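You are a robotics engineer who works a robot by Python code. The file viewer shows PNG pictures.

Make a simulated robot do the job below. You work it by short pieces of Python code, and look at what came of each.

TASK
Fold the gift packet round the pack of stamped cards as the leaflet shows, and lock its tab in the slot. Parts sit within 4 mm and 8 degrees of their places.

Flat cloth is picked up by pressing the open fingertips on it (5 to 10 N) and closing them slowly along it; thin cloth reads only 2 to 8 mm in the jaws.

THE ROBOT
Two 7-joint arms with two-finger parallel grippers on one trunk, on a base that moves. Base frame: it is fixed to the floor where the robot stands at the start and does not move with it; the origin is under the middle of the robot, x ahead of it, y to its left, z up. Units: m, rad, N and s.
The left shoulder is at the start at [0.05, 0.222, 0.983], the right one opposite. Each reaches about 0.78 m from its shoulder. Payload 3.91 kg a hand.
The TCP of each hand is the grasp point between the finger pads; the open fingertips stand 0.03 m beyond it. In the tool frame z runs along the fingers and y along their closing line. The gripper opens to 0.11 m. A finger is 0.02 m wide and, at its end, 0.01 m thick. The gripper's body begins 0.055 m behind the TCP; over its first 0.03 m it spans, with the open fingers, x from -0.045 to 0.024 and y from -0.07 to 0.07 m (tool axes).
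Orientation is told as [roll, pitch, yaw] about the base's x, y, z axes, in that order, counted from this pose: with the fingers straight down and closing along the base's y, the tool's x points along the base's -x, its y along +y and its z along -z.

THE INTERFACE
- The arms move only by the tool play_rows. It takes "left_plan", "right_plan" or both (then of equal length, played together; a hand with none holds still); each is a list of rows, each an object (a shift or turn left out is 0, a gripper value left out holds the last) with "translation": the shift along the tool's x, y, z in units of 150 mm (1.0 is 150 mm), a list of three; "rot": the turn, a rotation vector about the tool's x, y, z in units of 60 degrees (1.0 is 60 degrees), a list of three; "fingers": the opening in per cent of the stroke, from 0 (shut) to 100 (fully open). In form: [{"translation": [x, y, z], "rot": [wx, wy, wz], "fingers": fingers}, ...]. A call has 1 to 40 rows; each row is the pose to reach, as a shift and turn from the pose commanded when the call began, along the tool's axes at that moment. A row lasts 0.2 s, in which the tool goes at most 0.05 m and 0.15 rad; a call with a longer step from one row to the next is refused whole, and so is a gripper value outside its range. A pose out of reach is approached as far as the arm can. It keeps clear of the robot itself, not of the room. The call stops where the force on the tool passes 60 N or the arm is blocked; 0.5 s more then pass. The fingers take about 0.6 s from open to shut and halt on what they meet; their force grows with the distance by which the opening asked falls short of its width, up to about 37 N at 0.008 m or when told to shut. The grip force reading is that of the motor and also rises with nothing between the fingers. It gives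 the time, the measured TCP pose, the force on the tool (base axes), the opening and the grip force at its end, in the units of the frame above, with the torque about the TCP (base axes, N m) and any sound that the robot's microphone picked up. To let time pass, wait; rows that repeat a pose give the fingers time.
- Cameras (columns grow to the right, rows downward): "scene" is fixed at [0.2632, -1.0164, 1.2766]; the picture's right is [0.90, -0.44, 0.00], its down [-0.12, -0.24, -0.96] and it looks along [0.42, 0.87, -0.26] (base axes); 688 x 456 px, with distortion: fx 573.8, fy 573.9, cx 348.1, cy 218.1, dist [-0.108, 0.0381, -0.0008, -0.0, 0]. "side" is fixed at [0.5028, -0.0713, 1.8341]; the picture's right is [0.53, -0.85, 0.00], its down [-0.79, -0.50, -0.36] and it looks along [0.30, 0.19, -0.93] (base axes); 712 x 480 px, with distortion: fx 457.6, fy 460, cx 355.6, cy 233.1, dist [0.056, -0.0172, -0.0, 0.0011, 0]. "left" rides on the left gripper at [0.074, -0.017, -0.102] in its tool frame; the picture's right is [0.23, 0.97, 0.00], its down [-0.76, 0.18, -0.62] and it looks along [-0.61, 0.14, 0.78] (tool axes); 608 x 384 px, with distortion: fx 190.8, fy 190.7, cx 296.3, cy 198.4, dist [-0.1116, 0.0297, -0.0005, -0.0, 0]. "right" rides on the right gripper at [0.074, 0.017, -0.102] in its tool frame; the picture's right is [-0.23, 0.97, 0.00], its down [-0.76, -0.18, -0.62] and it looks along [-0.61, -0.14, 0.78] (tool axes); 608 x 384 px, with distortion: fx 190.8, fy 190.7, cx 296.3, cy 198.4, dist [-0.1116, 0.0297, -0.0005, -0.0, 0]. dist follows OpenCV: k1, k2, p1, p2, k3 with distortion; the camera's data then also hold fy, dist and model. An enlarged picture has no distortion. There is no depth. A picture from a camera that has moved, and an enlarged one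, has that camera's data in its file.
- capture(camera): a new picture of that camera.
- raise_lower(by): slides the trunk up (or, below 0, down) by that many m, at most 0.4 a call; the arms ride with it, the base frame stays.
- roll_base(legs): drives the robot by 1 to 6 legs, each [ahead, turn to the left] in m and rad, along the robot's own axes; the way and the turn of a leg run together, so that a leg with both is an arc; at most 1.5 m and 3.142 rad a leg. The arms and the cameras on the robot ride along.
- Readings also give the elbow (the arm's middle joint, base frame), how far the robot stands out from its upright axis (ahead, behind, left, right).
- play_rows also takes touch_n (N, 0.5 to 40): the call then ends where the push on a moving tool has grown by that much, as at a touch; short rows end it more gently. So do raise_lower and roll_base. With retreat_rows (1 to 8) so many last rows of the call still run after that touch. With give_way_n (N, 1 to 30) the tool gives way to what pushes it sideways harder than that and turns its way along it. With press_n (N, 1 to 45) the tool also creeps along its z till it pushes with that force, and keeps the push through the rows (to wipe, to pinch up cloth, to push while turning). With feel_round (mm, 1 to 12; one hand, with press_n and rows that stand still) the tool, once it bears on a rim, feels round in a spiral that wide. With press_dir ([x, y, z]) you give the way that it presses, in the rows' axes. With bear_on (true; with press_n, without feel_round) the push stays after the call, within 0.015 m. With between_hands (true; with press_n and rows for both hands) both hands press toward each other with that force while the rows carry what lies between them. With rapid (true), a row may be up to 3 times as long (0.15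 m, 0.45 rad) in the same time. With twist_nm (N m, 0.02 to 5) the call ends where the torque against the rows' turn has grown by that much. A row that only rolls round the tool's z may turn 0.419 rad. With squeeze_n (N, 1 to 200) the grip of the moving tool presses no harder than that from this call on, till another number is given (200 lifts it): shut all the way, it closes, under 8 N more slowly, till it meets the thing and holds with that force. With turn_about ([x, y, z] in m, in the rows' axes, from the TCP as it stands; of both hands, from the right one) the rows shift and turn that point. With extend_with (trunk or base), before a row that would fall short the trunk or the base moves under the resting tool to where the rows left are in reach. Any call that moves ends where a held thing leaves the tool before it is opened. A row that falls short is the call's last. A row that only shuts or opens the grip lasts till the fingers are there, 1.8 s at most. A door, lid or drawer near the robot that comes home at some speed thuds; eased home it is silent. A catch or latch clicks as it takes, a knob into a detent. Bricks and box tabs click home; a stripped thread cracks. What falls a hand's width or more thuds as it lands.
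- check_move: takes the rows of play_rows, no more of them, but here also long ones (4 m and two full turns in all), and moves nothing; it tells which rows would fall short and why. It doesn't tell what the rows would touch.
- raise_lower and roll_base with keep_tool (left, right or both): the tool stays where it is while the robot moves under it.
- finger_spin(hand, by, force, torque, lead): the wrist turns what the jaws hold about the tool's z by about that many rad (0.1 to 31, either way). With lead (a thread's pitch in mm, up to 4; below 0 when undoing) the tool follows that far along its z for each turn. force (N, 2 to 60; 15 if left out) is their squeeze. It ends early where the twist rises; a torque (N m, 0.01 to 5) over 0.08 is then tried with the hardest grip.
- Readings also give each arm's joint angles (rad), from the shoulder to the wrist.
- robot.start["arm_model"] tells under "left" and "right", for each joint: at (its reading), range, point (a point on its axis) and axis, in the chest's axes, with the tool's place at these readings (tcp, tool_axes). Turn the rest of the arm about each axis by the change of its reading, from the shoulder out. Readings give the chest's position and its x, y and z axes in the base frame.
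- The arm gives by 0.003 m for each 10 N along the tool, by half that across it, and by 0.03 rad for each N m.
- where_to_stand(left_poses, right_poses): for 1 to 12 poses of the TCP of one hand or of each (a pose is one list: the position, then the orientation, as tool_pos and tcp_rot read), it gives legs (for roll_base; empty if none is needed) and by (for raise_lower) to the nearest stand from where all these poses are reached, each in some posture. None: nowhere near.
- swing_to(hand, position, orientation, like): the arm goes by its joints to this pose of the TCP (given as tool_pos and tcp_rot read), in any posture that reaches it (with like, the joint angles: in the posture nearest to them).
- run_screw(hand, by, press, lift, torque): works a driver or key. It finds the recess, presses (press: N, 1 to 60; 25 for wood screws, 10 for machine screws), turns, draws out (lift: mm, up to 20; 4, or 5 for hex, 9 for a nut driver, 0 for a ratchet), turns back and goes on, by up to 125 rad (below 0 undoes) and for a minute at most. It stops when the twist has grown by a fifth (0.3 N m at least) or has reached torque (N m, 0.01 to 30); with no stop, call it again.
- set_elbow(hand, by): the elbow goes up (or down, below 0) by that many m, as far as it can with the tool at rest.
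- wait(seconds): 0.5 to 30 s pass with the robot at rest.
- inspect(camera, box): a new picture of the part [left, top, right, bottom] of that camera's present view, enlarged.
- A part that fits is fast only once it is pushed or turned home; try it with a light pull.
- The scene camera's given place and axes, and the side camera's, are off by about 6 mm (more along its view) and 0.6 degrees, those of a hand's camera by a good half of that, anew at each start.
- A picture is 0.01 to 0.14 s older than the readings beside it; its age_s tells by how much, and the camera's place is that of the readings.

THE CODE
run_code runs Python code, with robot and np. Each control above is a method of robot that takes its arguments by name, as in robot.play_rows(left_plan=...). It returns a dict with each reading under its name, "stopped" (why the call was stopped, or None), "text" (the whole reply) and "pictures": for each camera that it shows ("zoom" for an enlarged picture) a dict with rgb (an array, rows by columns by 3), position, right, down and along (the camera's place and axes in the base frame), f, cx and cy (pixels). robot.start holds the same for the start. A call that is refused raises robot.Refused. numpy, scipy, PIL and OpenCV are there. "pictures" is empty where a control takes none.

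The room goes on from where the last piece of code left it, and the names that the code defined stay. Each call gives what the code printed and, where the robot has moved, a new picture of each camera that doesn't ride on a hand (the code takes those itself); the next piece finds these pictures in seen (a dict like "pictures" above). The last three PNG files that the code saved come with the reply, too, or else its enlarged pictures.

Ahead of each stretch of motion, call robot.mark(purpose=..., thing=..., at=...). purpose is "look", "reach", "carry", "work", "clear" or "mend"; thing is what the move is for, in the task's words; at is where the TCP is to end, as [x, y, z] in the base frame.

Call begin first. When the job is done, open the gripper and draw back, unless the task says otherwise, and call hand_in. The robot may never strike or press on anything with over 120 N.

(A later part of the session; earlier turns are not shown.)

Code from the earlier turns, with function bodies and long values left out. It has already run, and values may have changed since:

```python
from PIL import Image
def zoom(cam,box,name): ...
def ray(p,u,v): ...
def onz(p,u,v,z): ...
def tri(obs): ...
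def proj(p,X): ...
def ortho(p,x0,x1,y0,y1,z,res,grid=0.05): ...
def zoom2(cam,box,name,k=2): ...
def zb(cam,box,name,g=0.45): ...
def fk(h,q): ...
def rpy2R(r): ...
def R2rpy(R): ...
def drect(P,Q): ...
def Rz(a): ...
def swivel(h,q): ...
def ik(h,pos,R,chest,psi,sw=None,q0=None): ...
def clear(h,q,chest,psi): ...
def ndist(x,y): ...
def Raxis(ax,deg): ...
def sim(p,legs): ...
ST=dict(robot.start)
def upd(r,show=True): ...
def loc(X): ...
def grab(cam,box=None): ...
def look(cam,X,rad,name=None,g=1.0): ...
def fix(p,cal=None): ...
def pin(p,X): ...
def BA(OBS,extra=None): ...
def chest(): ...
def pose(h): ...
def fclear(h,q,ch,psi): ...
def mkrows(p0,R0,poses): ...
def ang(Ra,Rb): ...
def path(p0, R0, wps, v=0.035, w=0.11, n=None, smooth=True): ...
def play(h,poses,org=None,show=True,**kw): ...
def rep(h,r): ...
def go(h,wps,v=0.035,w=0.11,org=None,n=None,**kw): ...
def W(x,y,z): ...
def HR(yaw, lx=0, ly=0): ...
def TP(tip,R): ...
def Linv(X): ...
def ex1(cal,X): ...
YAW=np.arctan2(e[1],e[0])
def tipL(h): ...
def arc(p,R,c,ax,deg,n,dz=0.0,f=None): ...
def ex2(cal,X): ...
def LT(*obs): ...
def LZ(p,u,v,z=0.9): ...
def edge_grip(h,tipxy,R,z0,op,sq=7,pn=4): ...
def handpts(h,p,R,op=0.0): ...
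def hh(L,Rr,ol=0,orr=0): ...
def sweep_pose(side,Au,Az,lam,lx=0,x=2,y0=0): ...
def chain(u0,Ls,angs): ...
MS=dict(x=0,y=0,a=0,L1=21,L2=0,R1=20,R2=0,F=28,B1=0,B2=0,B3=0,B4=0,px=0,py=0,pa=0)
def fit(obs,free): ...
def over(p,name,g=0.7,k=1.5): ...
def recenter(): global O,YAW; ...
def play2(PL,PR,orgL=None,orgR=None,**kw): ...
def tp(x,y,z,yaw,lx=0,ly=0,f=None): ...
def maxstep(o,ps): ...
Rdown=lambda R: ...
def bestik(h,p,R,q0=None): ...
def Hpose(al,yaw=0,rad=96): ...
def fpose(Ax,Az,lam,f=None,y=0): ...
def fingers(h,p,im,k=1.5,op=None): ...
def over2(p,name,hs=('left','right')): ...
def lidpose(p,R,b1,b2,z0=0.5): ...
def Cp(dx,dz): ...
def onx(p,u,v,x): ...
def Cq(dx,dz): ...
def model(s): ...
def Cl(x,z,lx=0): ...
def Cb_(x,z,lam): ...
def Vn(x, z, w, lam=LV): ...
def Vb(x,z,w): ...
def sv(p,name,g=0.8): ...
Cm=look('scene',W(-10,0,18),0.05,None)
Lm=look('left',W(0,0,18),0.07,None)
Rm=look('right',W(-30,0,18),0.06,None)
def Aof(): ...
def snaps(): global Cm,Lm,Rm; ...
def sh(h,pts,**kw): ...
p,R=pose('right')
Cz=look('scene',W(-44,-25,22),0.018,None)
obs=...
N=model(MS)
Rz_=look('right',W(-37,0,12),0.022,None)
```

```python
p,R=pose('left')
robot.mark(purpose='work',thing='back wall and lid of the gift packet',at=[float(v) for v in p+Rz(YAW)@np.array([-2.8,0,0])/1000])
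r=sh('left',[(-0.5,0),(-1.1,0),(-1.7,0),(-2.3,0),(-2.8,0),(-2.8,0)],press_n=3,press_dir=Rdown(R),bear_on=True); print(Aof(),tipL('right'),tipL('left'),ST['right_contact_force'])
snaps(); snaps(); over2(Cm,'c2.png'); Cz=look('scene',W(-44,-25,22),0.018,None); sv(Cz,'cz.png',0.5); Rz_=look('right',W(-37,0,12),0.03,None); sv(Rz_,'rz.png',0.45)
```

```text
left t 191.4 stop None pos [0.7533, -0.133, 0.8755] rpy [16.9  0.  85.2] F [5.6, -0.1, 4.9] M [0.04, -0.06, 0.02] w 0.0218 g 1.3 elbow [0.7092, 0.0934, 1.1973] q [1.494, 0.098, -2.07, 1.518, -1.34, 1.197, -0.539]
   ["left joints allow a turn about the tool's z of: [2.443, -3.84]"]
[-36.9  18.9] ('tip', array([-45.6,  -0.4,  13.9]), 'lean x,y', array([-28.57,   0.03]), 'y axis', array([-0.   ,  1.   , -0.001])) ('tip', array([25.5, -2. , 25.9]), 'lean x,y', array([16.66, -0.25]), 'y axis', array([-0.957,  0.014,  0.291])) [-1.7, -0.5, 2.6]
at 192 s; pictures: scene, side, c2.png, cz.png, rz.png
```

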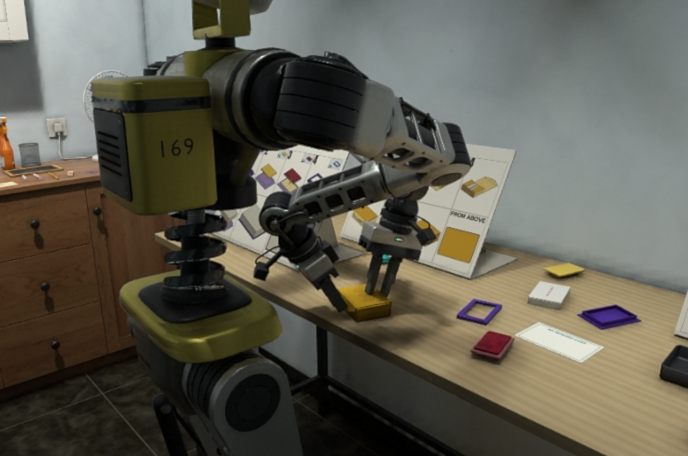

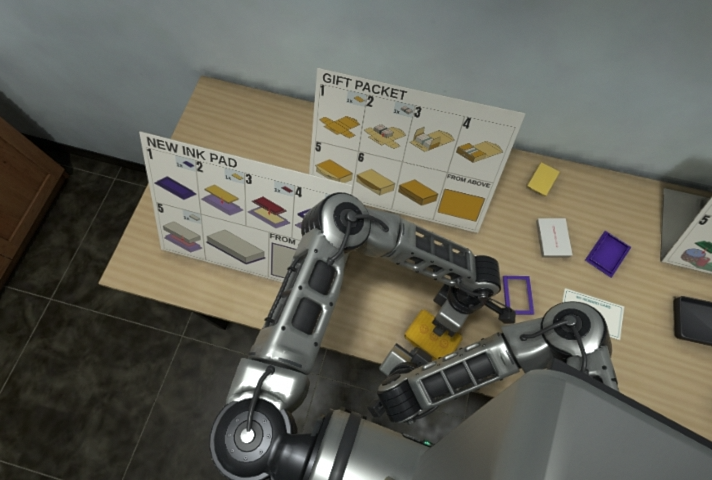

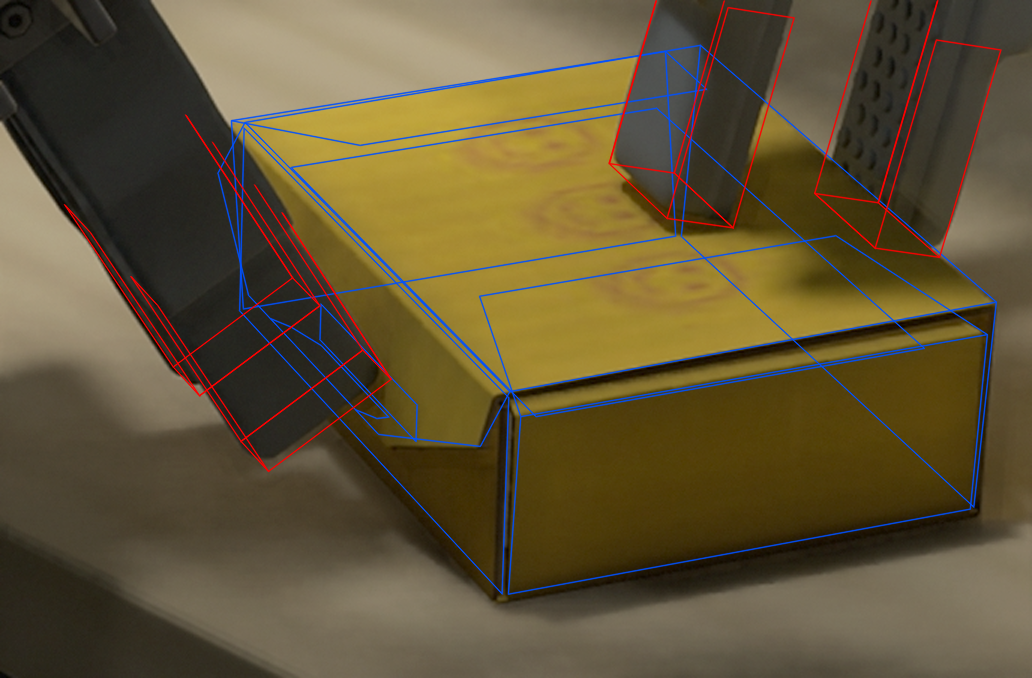

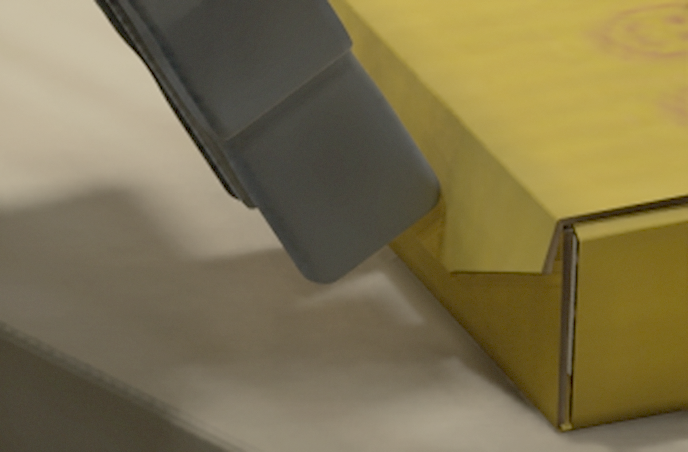

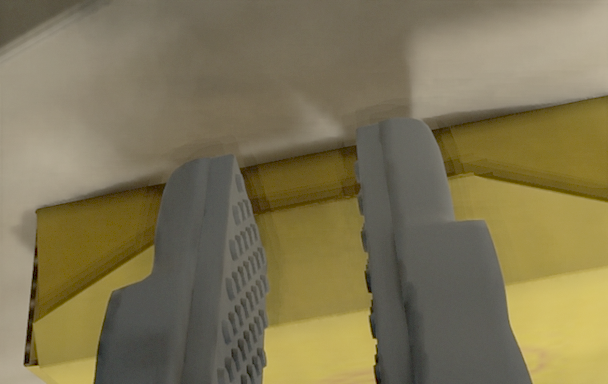

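```python
p,R=pose('right')
robot.mark(purpose='work',thing='tab of the gift packet into its slot',at=[float(v) for v in p+Rz(YAW)@np.array([4.6,0,0.3])/1000])
r=sh('right',[(0.5,0.2),(1.1,0.4),(1.8,0.5),(2.5,0.5),(3.2,0.4),(3.9,0.3),(4.6,0.3),(4.6,0.3)],touch_n=5); print(Aof(),tipL('right'),tipL('left'),ST['left_contact_force'])
snaps(); snaps(); over2(Cm,'c2.png'); Cz=look('scene',W(-44,-25,22),0.018,None); sv(Cz,'cz.png',0.5); Rz_=look('right',W(-37,0,12),0.03,None); sv(Rz_,'rz.png',0.45)
```

```text
right t 194.0 stop stopped in row 8 (right hand): the force on the tool changed by as much as was asked; the commanded pose now lies on the row's line, as far along as the tool got pos [0.6581, -0.1237, 0.8606] rpy [  0.  -29.5  -4. ] F [-2.7, 0.4, 0.4] M [-0.02, 0.06, 0.0] w 0.0155 g 0.0 elbow [0.7696, -0.2939, 1.1359] q [1.276, -0.173, -2.155, 1.939, -2.33, 1.651, -0.531]
   ["right joints allow a turn about the tool's z of: [4.014, -2.618]", 'heard: click', "stopped in row 8 (right hand): the force on the tool changed by as much as was asked; the commanded pose now lies on the row's line, as far along as the tool got"]
[-38.   18.5] ('tip', array([-46.7,   0.6,  13.6]), 'lean x,y', array([-28.17,   0.03]), 'y axis', array([0.001, 1.   , 0.   ])) ('tip', array([24.7, -0.6, 25.6]), 'lean x,y', array([16.66, -0.25]), 'y axis', array([-0.957,  0.014,  0.291])) [3.6, -0.7, 5.3]
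at 194 s; pictures: scene, side, c2.png, cz.png, rz.png
```

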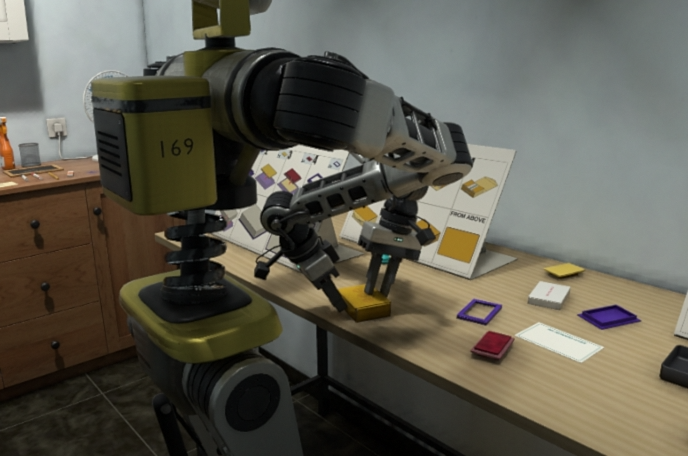

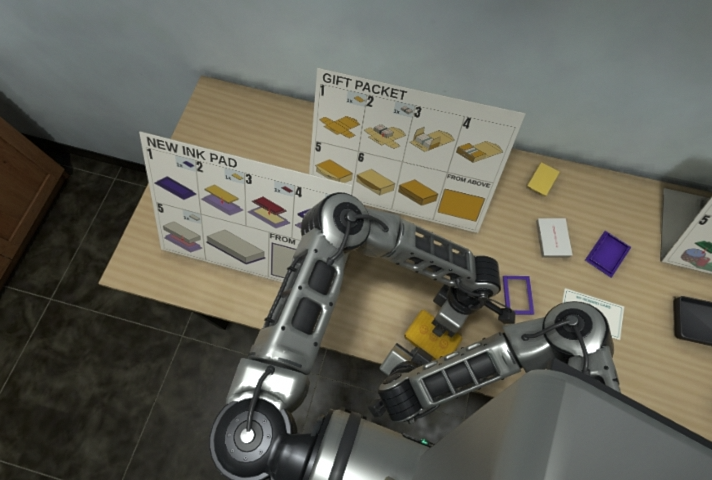

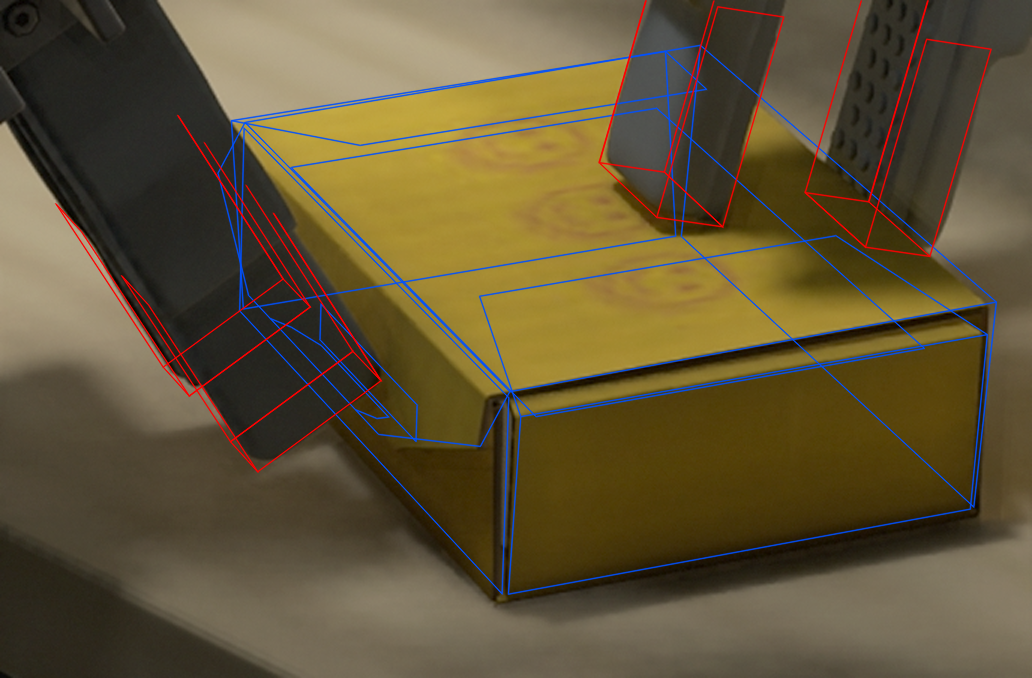

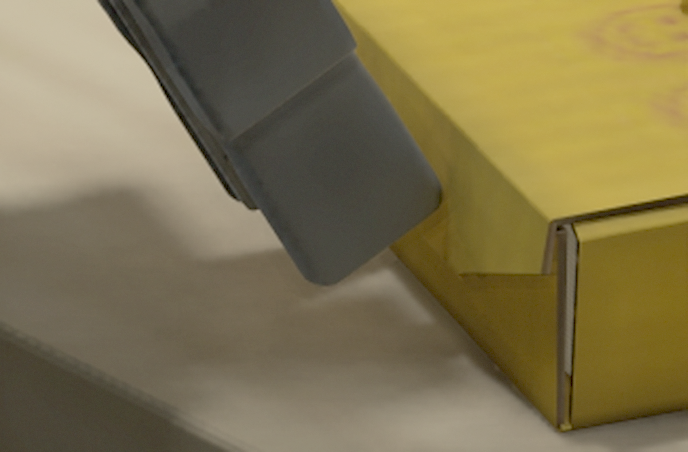

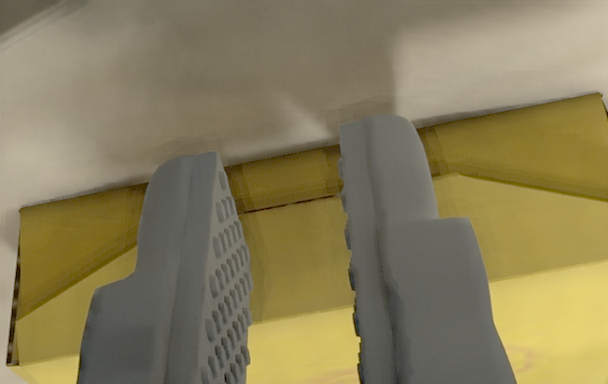

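```python
MS.update(B3=78)
obs=[('RhF',Cz,571,428),('FhR',Cz,560,430),('BlR',Cz,552,224),('BcR',Cz,544,273),('FtR',Cz,559,231),('BeR',Cz,463,274),('RkF',Cz,578,241),('BkR',Cm,658,203),('BhR',Cm,652,343),
('FhR',Rz_,21,209),('FhL',Rz_,600,93),('BeL',Rz_,459,174),('BcR',Rz_,16,321)]
fit(obs,['x','y','a','R1','F','B1','B2','B3'])
N=model(MS); print({k:N[k].round(1) for k in ['BhR','BkR','BlR','BcR','BeR','BtR','FtR','Fs0R','Fs1R']})
over2(Cz,'cz2.png'); sv(Lm,'l.png'); sv(Rm,'r.png',0.6)
```

```text
{'x': -0.7, 'y': -0.7, 'a': -0.2, 'R1': 83.4, 'F': 89.1, 'B1': 87.7, 'B2': 92.4, 'B3': 77.6} res mm [0.3 0.4 1.  0.7 0.3 0.6 0.  0.9 1.1 0.6 1.3 0.8 1. ]
{'BhR': array([ 32.6, -48.7,   0.5]), 'BkR': array([ 33.7, -48.7,  29.3]), 'BlR': array([-35. , -48.4,  29.1]), 'BcR': array([-36.6, -48.4,  21.3]), 'BeR': array([-38.5, -24.5,  12.5]), 'BtR': array([-31.6, -12.9,  11. ]), 'FtR': array([-34.8, -48.4,  27.7]), 'Fs0R': array([-34.4, -18. ,   8.7]), 'Fs1R': array([-34.5, -18. ,  13.9])}
at 194 s; pictures: cz2.png, l.png, r.png
```

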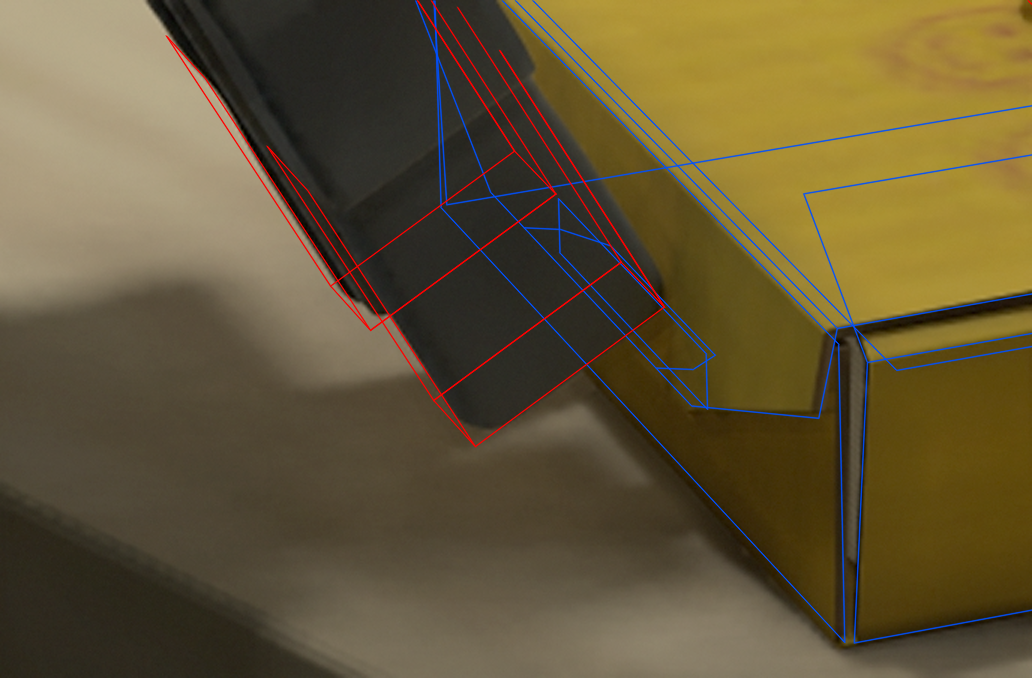

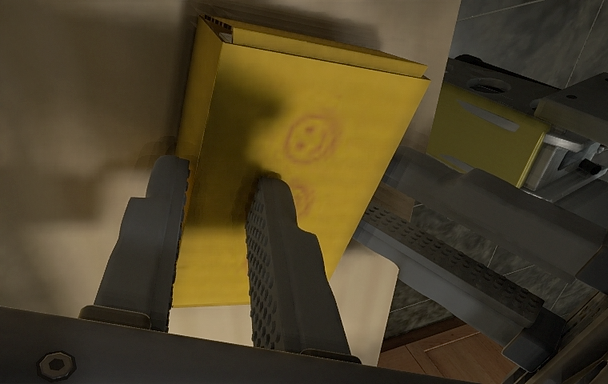

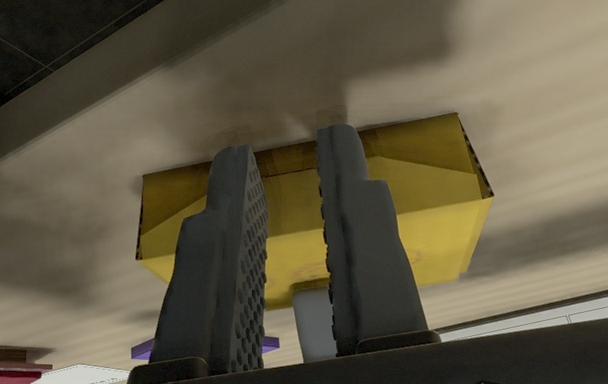

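```python
recenter()
p,R=pose('right')
robot.mark(purpose='clear',thing='lip of the gift packet',at=[float(v) for v in p+Rz(YAW)@np.array([-9,0,0])/1000])
r=sh('right',[(-1,0),(-3,0),(-5.5,0),(-7.8,0),(-9,0)]); print(Aof(),tipL('right'),tipL('left'),ST['left_contact_force'])
snaps(); snaps(); Cz=look('scene',W(-44,-25,22),0.018,None); sv(Cz,'cz.png',0.5); over2(Cz,'cz2.png'); Rz_=look('right',W(-37,0,12),0.04,None); sv(Rz_,'rz.png',0.45)
```

```text
O [ 0.7186 -0.1291] yaw -4.181799871729221
right t 195.3 stop None pos [0.6513, -0.1235, 0.8601] rpy [ -0.1 -29.5  -3.9] F [-0.5, 0.7, 0.7] M [0.01, 0.01, 0.01] w 0.0155 g 0.0 elbow [0.7659, -0.2887, 1.1348] q [1.264, -0.192, -2.159, 1.941, -2.33, 1.67, -0.511]
   ["right joints allow a turn about the tool's z of: [4.014, -0.175]"]
[-44.  18.] ('tip', array([-52.7,   0.8,  13.1]), 'lean x,y', array([-28.22,  -0.08]), 'y axis', array([-0.004,  1.   , -0.001])) ('tip', array([22.8, -2. , 25.1]), 'lean x,y', array([16.93, -0.25]), 'y axis', array([-0.955,  0.011,  0.296])) [1.0, 0.1, 2.5]
at 195 s; pictures: scene, side, cz.png, cz2.png, rz.png
```

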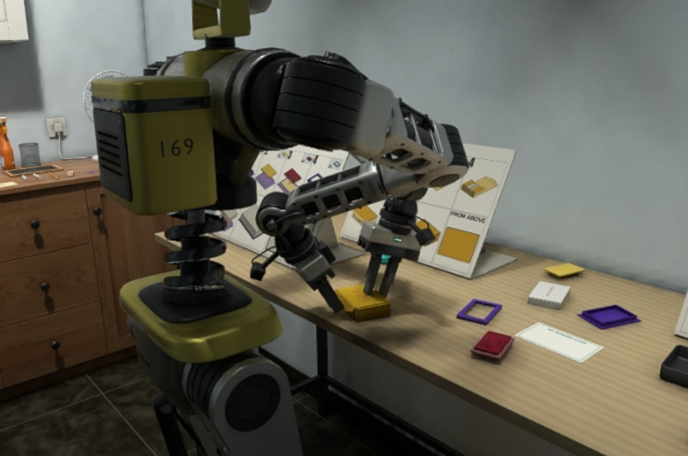

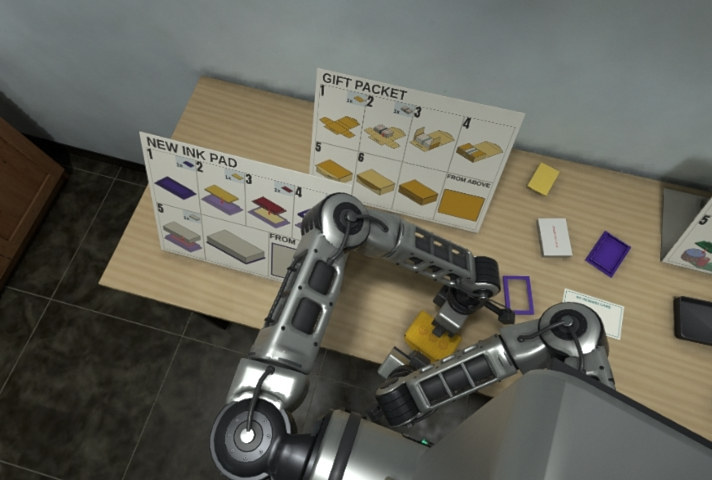

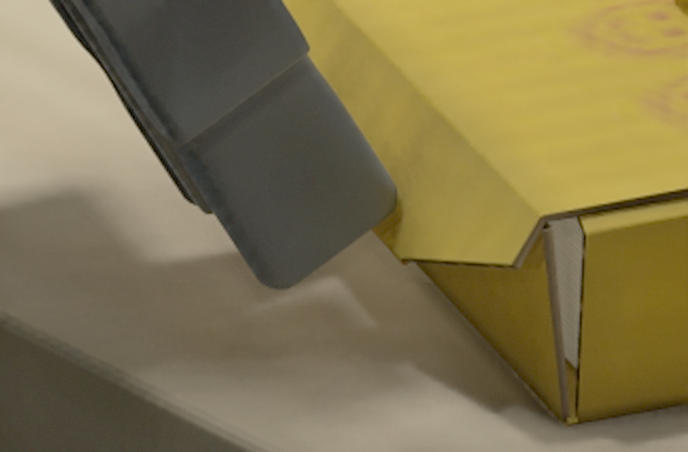

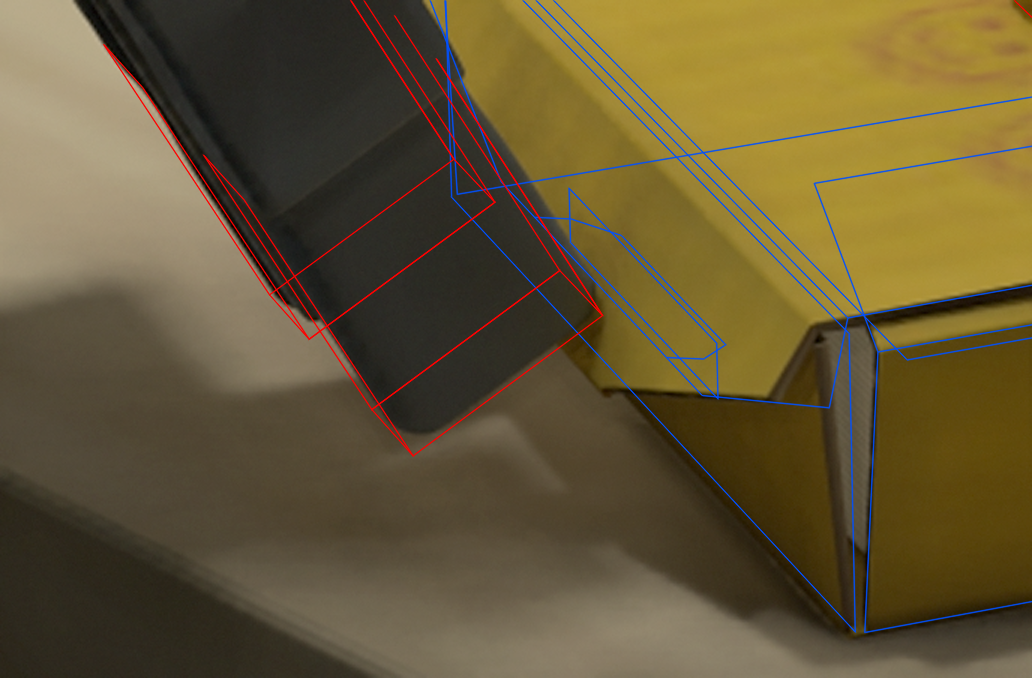

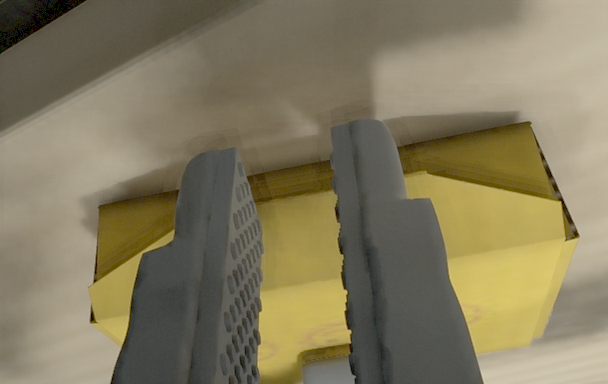

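```python
p=grab('side',[310,80,530,235]); Image.fromarray(p['rgb']).resize((1424,960),Image.BICUBIC).save('leaf.png')
Ct=look('scene',W(-44,-18,14),0.011,None); sv(Ct,'ct.png',0.45)
Lt=look('left',W(-42,0,18),0.035,None); sv(Lt,'lt.png',0.6)
import os; print(sorted(f for f in os.listdir('.') if f.endswith('.png')))
```

```text
['a.png', 'b.png', 'c.png', 'c0.png', 'c2.png', 'ct.png', 'cz.png', 'cz2.png', 'l.png', 'leaf.png', 'lt.png', 'r.png', 'rz.png', 'rz2.png', 's0.png']
at 195 s; pictures: leaf.png, ct.png, lt.png
```

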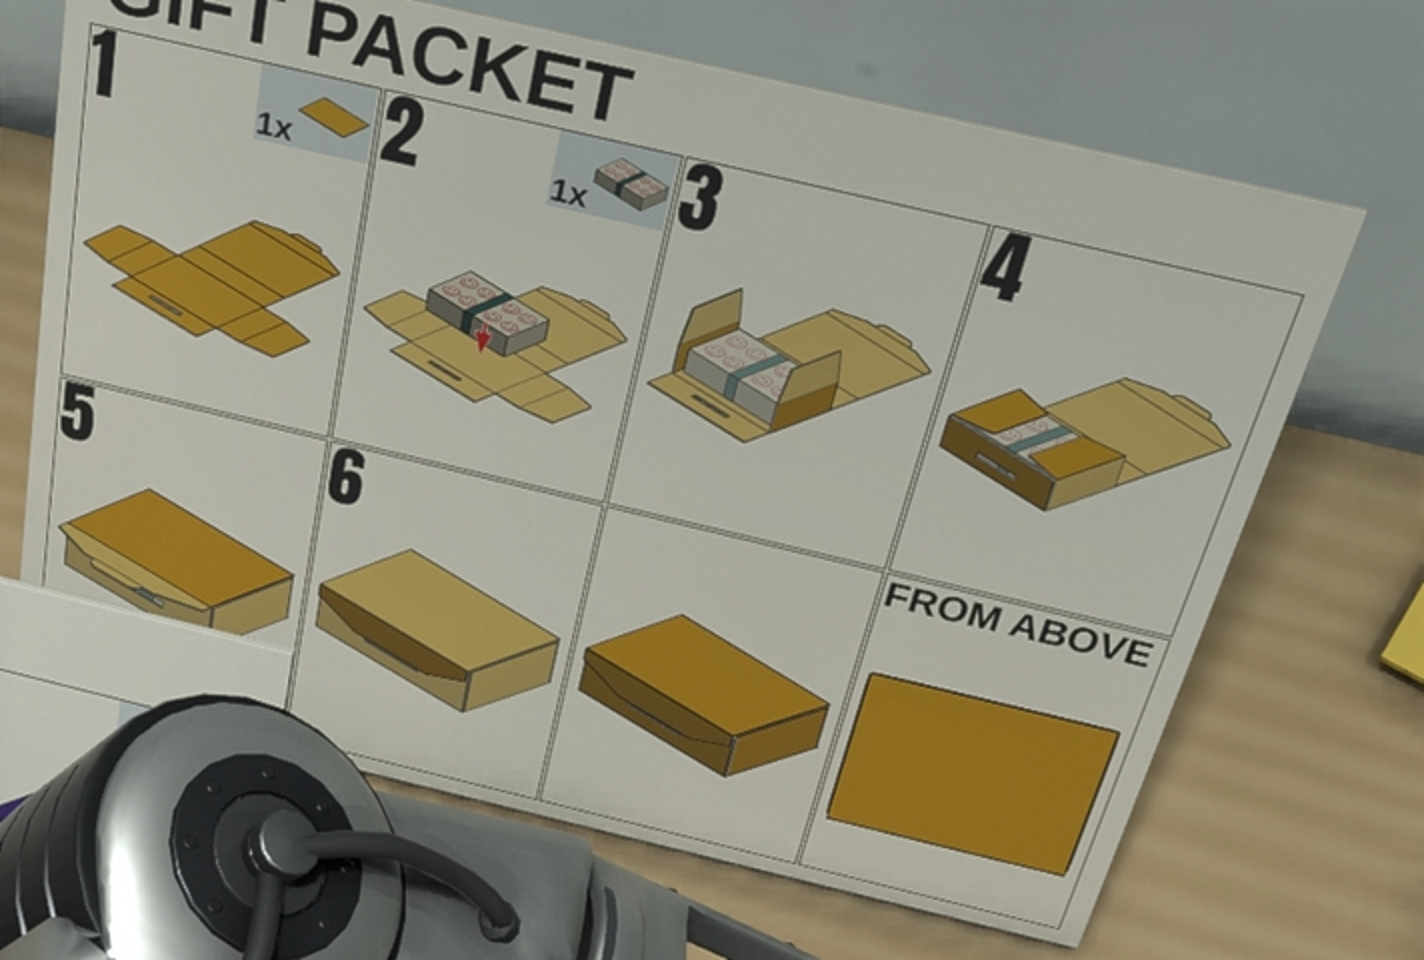

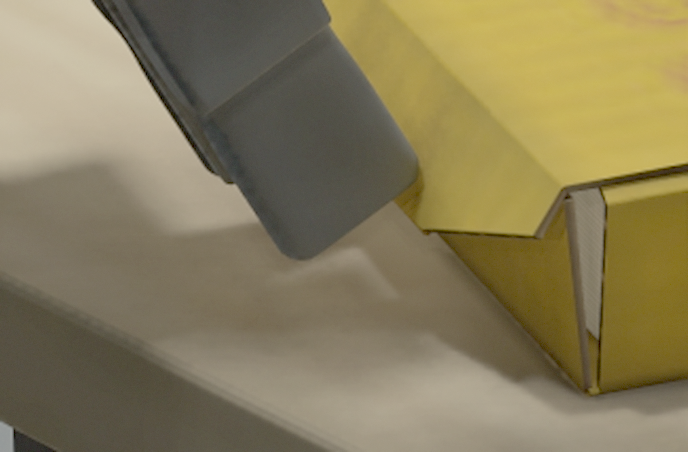

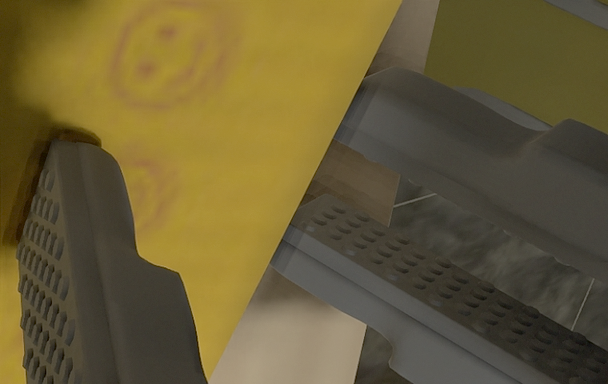

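```python
MS.update(B3=52,F=84)
obs=[('RhF',Cz,578,421),('FhR',Cz,568,422),('BlR',Cz,542,218),('BcR',Cz,515,266),('FtR',Cz,547,227),('BeR',Cz,402,260),('RkF',Cz,585,233),
('FhR',Rz_,99,206),('FhL',Rz_,531,122),('BeL',Rz_,428,172),('BcR',Rz_,88,288),('BcL',Rz_,561,202),('LkF',Rz_,579,237)]
fit(obs,['x','y','a','R1','L1','F','B1','B2','B3'])
N=model(MS); print({k:N[k].round(1) for k in ['BhR','BkR','BlR','BcR','BeR','BtR','FtR','Fs0R','Fs1R']})
p=Ct; q=fix(p)
im=Image.fromarray((255*(p['rgb']/255.)**0.45).astype(np.uint8)); box=(370,170,520,270); k=8
im=im.crop(box).resize((150*k,100*k),Image.BICUBIC); a=np.array(im); Image.fromarray(a).save('a.png')
import cv2
for B4,col in((60,(255,0,0)),(90,(0,0,255)),(120,(0,160,0))):
    s=dict(MS); s['B4']=B4; N=model(s)
    pts=[(np.array(pin(q,W(*N[n]))).ravel()-box[:2]+0.5)*k for n in('BeR','BaR','BmR','BtR','BtL')]
    cv2.polylines(a,[np.array(pts).astype(np.int32)],False,col,1)
Image.fromarray(a).save('b.png')
Rt=look('right',W(-42,0,12),0.016,None); sv(Rt,'rt.png',0.4)
```

```text
{'x': 0.6, 'y': 0.8, 'a': -0.4, 'R1': 82.2, 'L1': 81.4, 'F': 83.9, 'B1': 92.9, 'B2': 87.1, 'B3': 55.8} res mm [0.6 0.6 1.  0.6 0.6 1.2 0.  0.9 1.3 0.8 1.5 1.5 1. ]
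{'BhR': array([ 33.7, -47.4,   0.5]), 'BkR': array([ 32.2, -47.4,  29.3]), 'BlR': array([-36.5, -46.9,  29.3]), 'BcR': array([-41. , -46.8,  22.7]), 'BeR': array([-45.8, -22.9,  15.2]), 'BtR': array([-40. , -11.2,  11.3]), 'FtR': array([-36.2, -46.9,  27.5]), 'Fs0R': array([-33.9, -16.5,   8.7]), 'Fs1R': array([-34.5, -16.5,  13.8])}
at 195 s; pictures: a.png, b.png, rt.png
```

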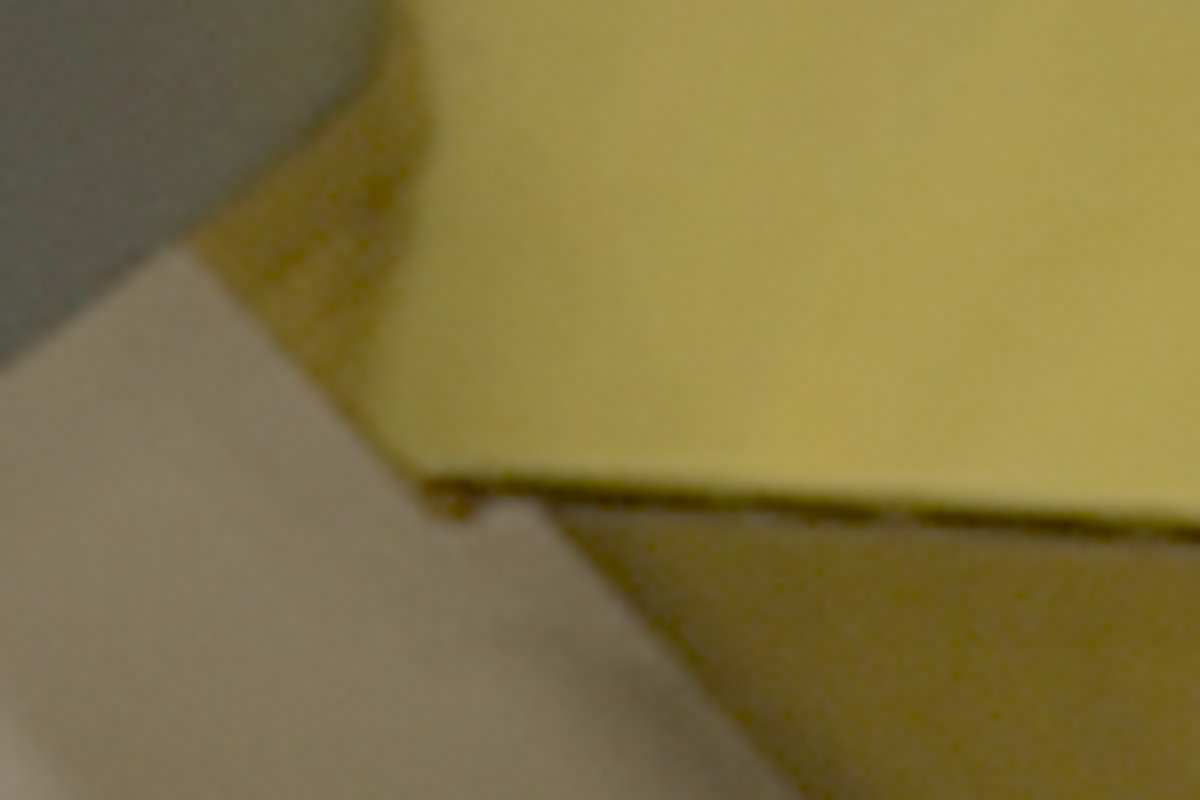

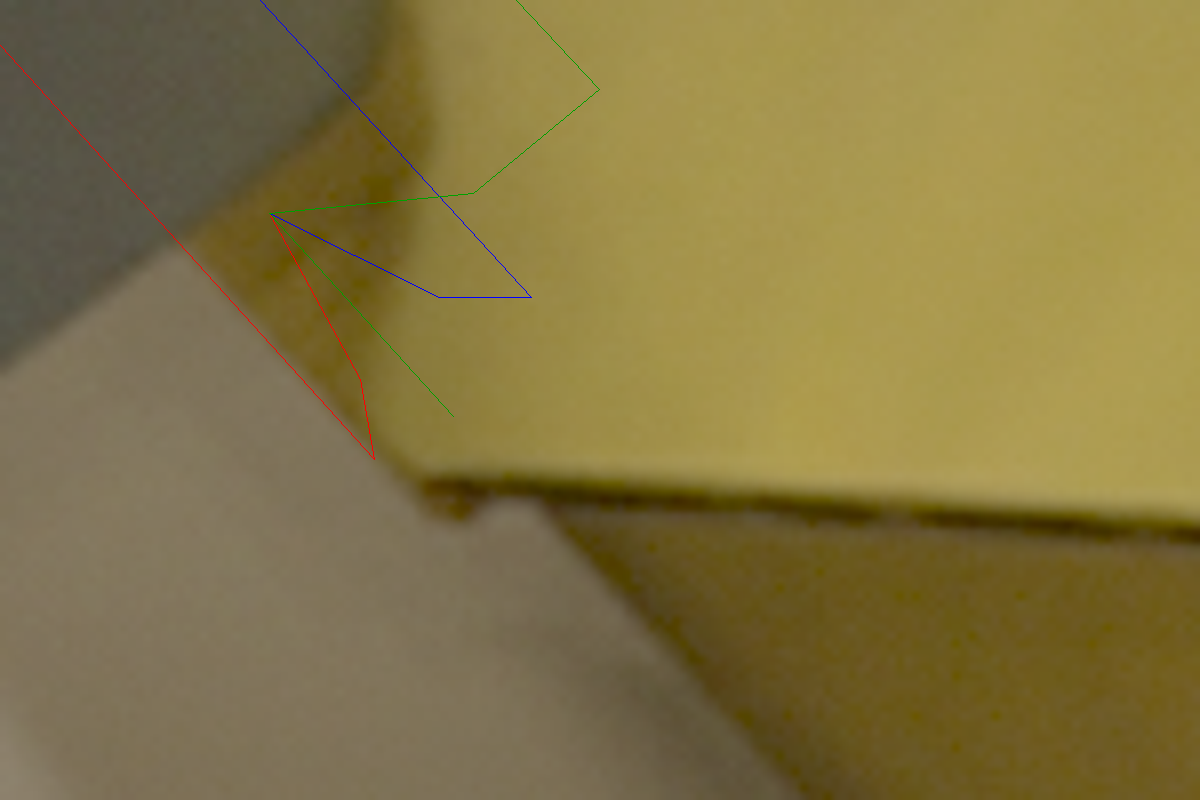

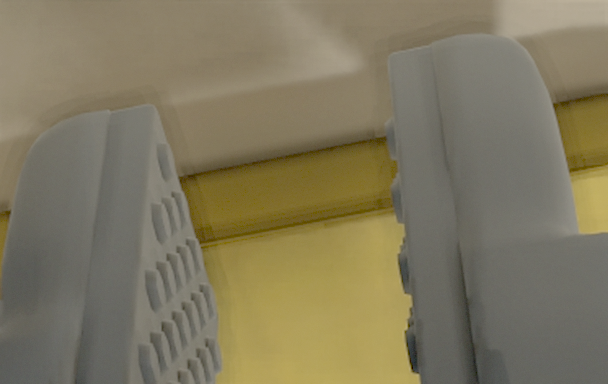

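```python
p=grab('side',[352,158,448,208]); Image.fromarray(p['rgb']).resize((p['rgb'].shape[1]*2,p['rgb'].shape[0]*2),Image.BICUBIC).save('a.png'); print(p['rgb'].shape,p['f'])
p=grab('side',[312,145,400,200]); Image.fromarray(p['rgb']).resize((p['rgb'].shape[1]*2,p['rgb'].shape[0]*2),Image.BICUBIC).save('b.png')
f=robot.capture(camera='right')['pictures']['right']; Image.fromarray(f['rgb'][::-1,::-1]).resize((1216,768),Image.BICUBIC).save('c.png')
```

```text
(481, 712, 3) 3404.6
at 195 s; pictures: a.png, b.png, c.png
```

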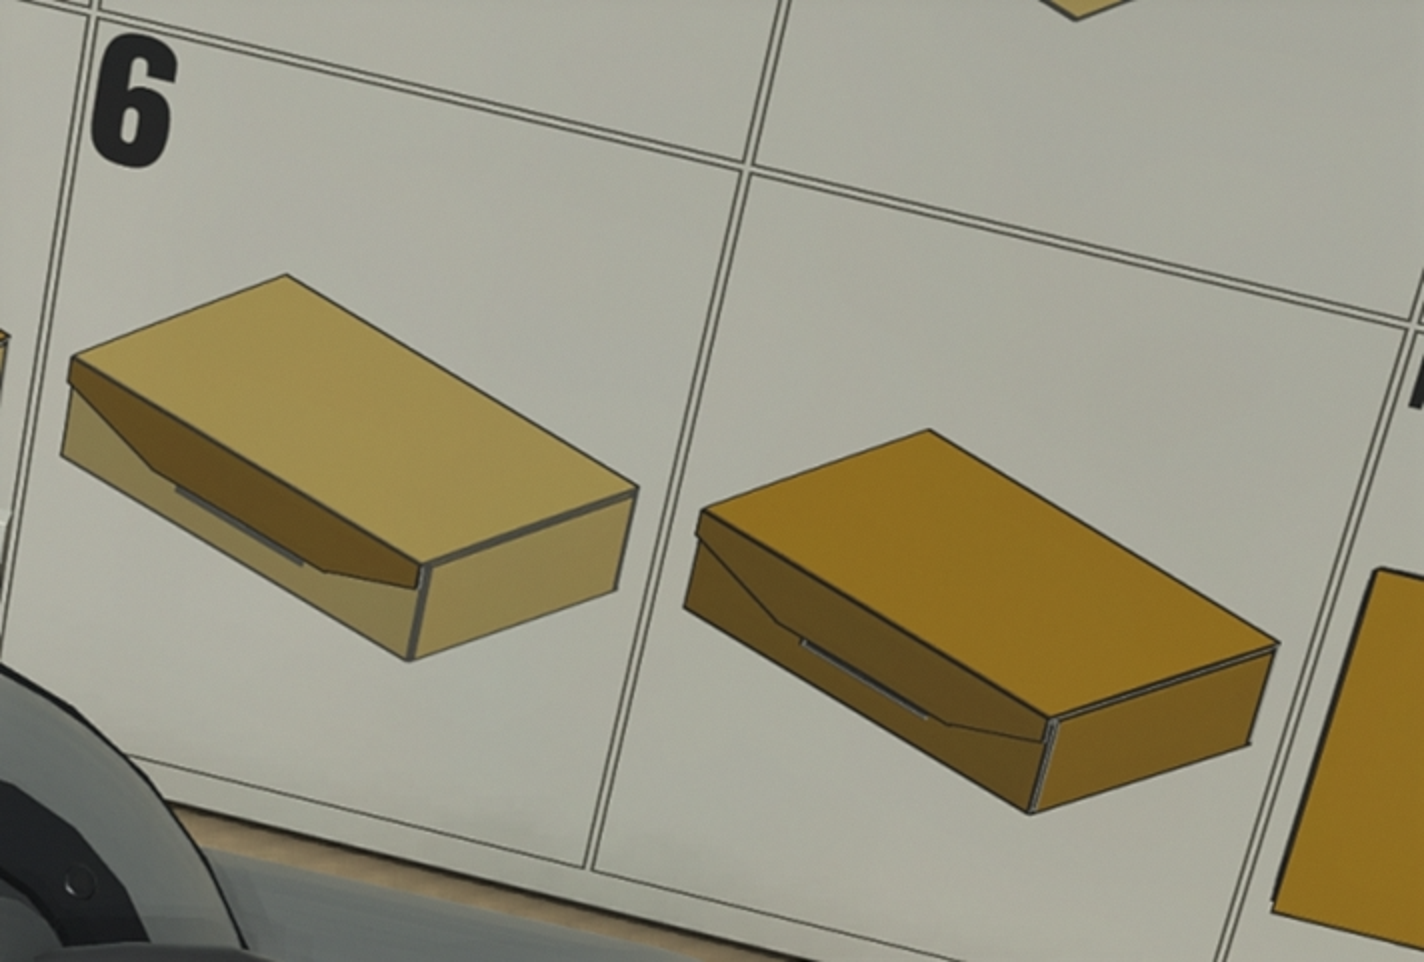

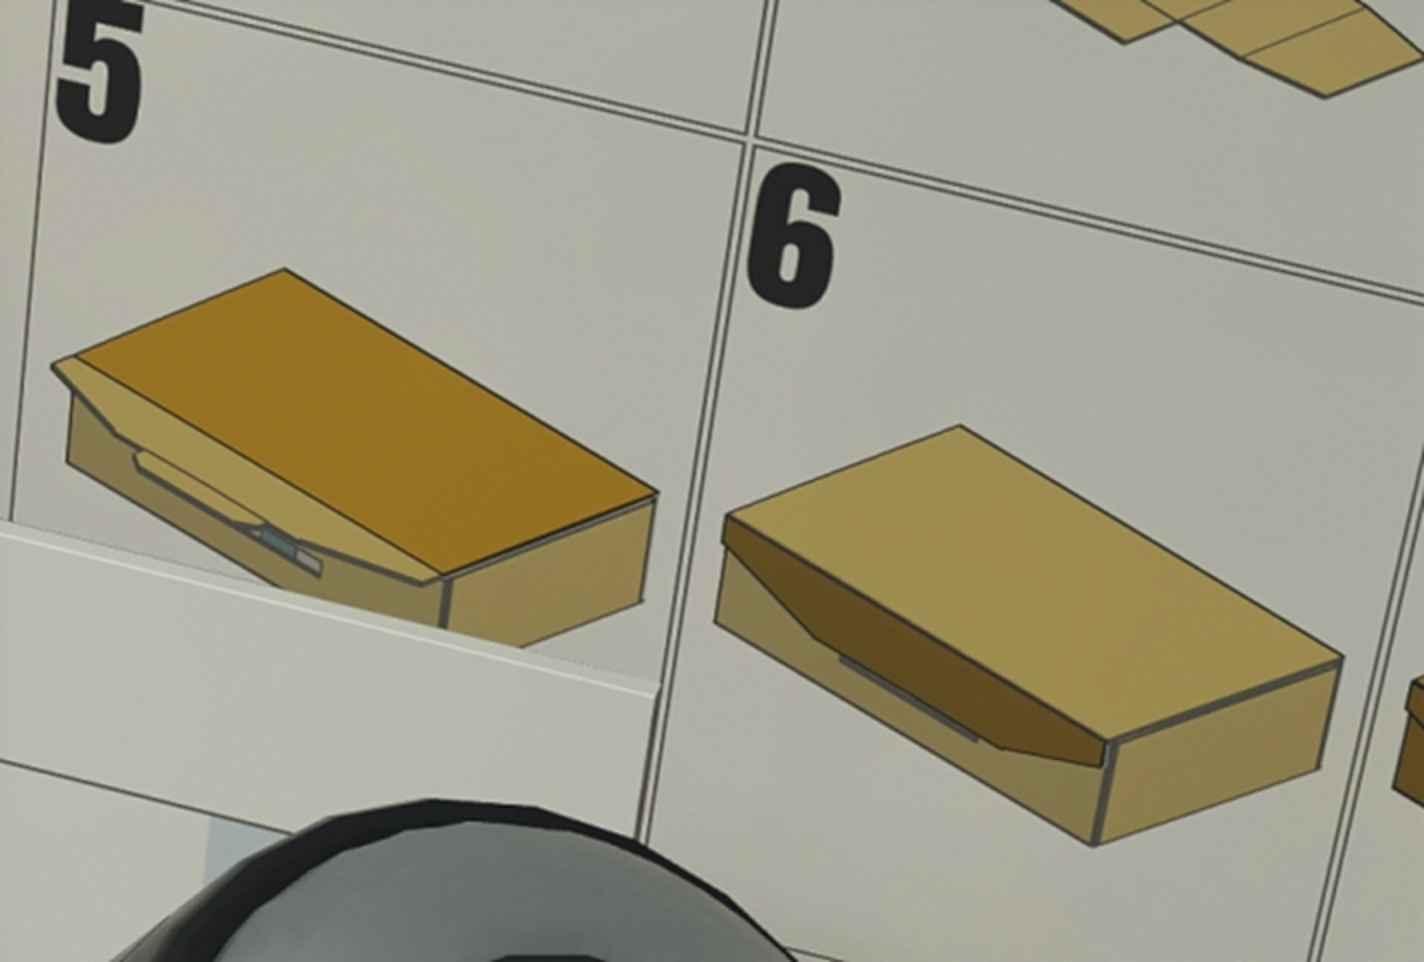

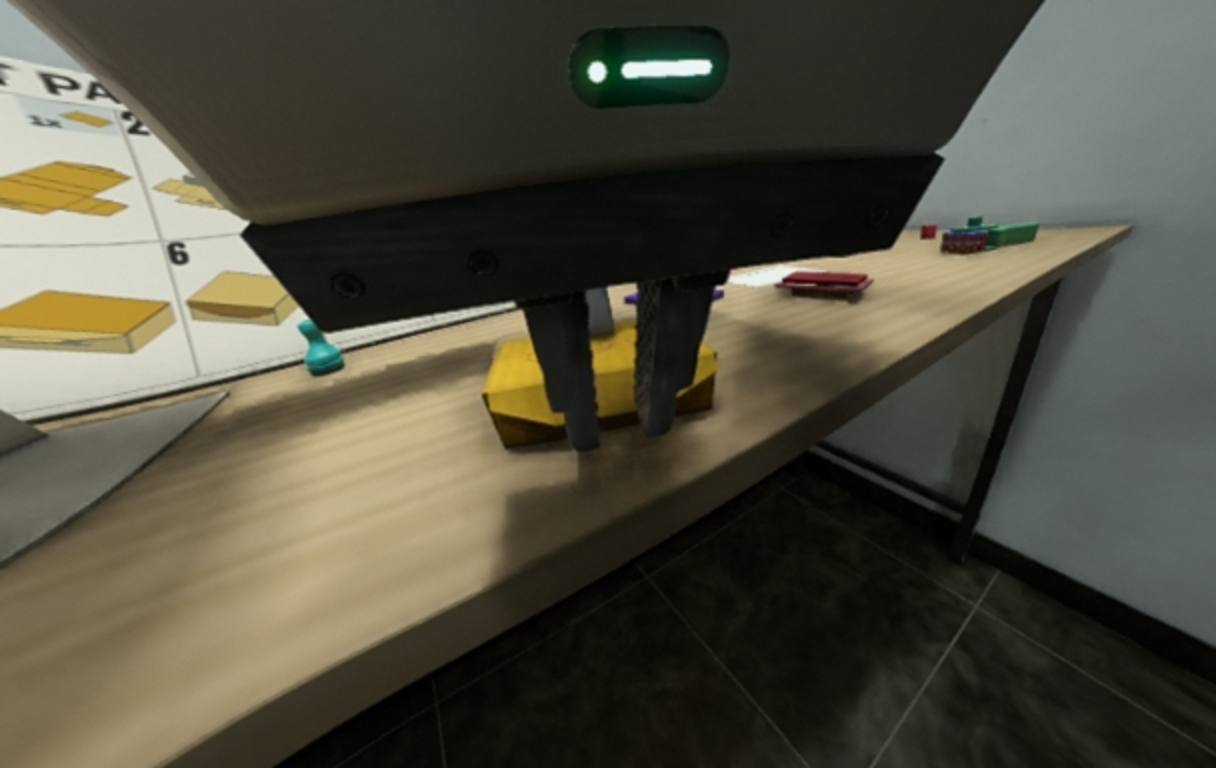

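```python
Cg=look('scene',W(-34,-47,12),0.011,None); 
im=Image.fromarray((255*(Cg['rgb']/255.)**0.45).astype(np.uint8)); box=(290,200,410,340); k=7
Image.fromarray(np.array(im.crop(box).resize((120*k,140*k),Image.BICUBIC))).save('a.png'); im.save('b.png')
Lg=look('left',W(30,-47,18),0.02,None); sv(Lg,'c.png',0.5)
```

```text
at 195 s; pictures: a.png, b.png, c.png
```

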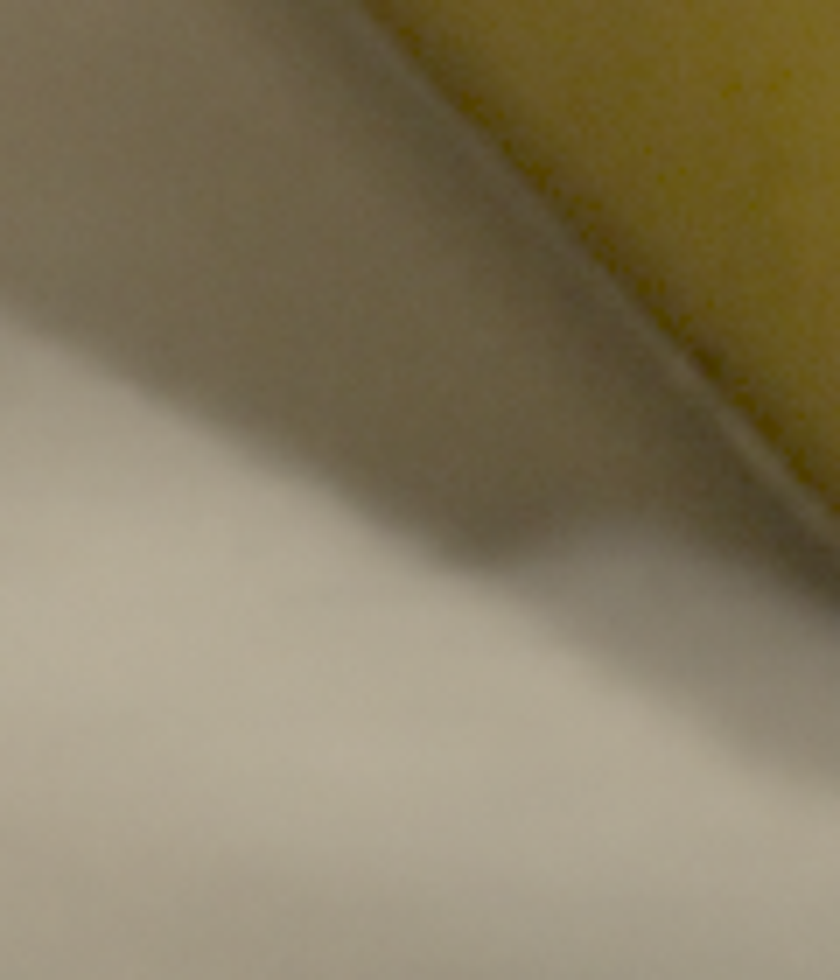

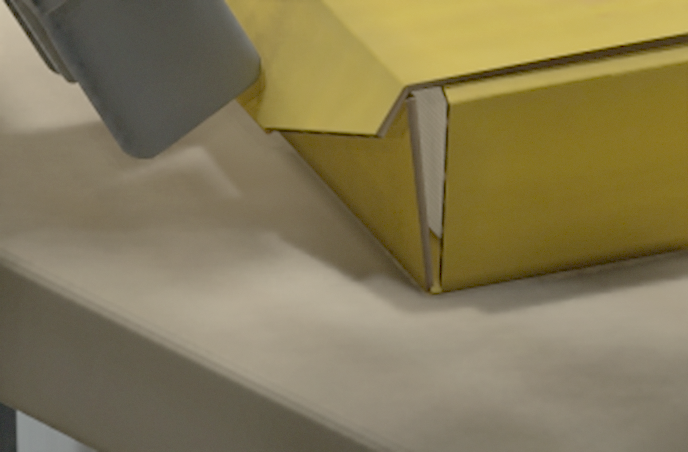

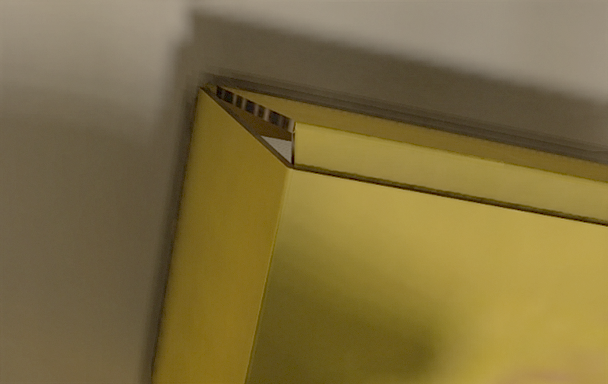

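```python
print(LZ(Cg,429,229),LZ(Cg,440,239),'hinge',LZ(Cg,432,291,0.4),LZ(Cg,350,205,0.4),LZ(Cg,441,290,0.4))
print(Aof(),ST['right_contact_force'])
```

```text
[-27.7 -32.4   0.9] [-27.5 -35.6   0.9] hinge [-33.7 -47.9   0.4] [-33.9 -21.    0.4] [-32.5 -48.1   0.4]
[-44.  18.] [-0.5, 0.7, 0.7]
at 195 s; pictures: none, as the robot has not moved
```

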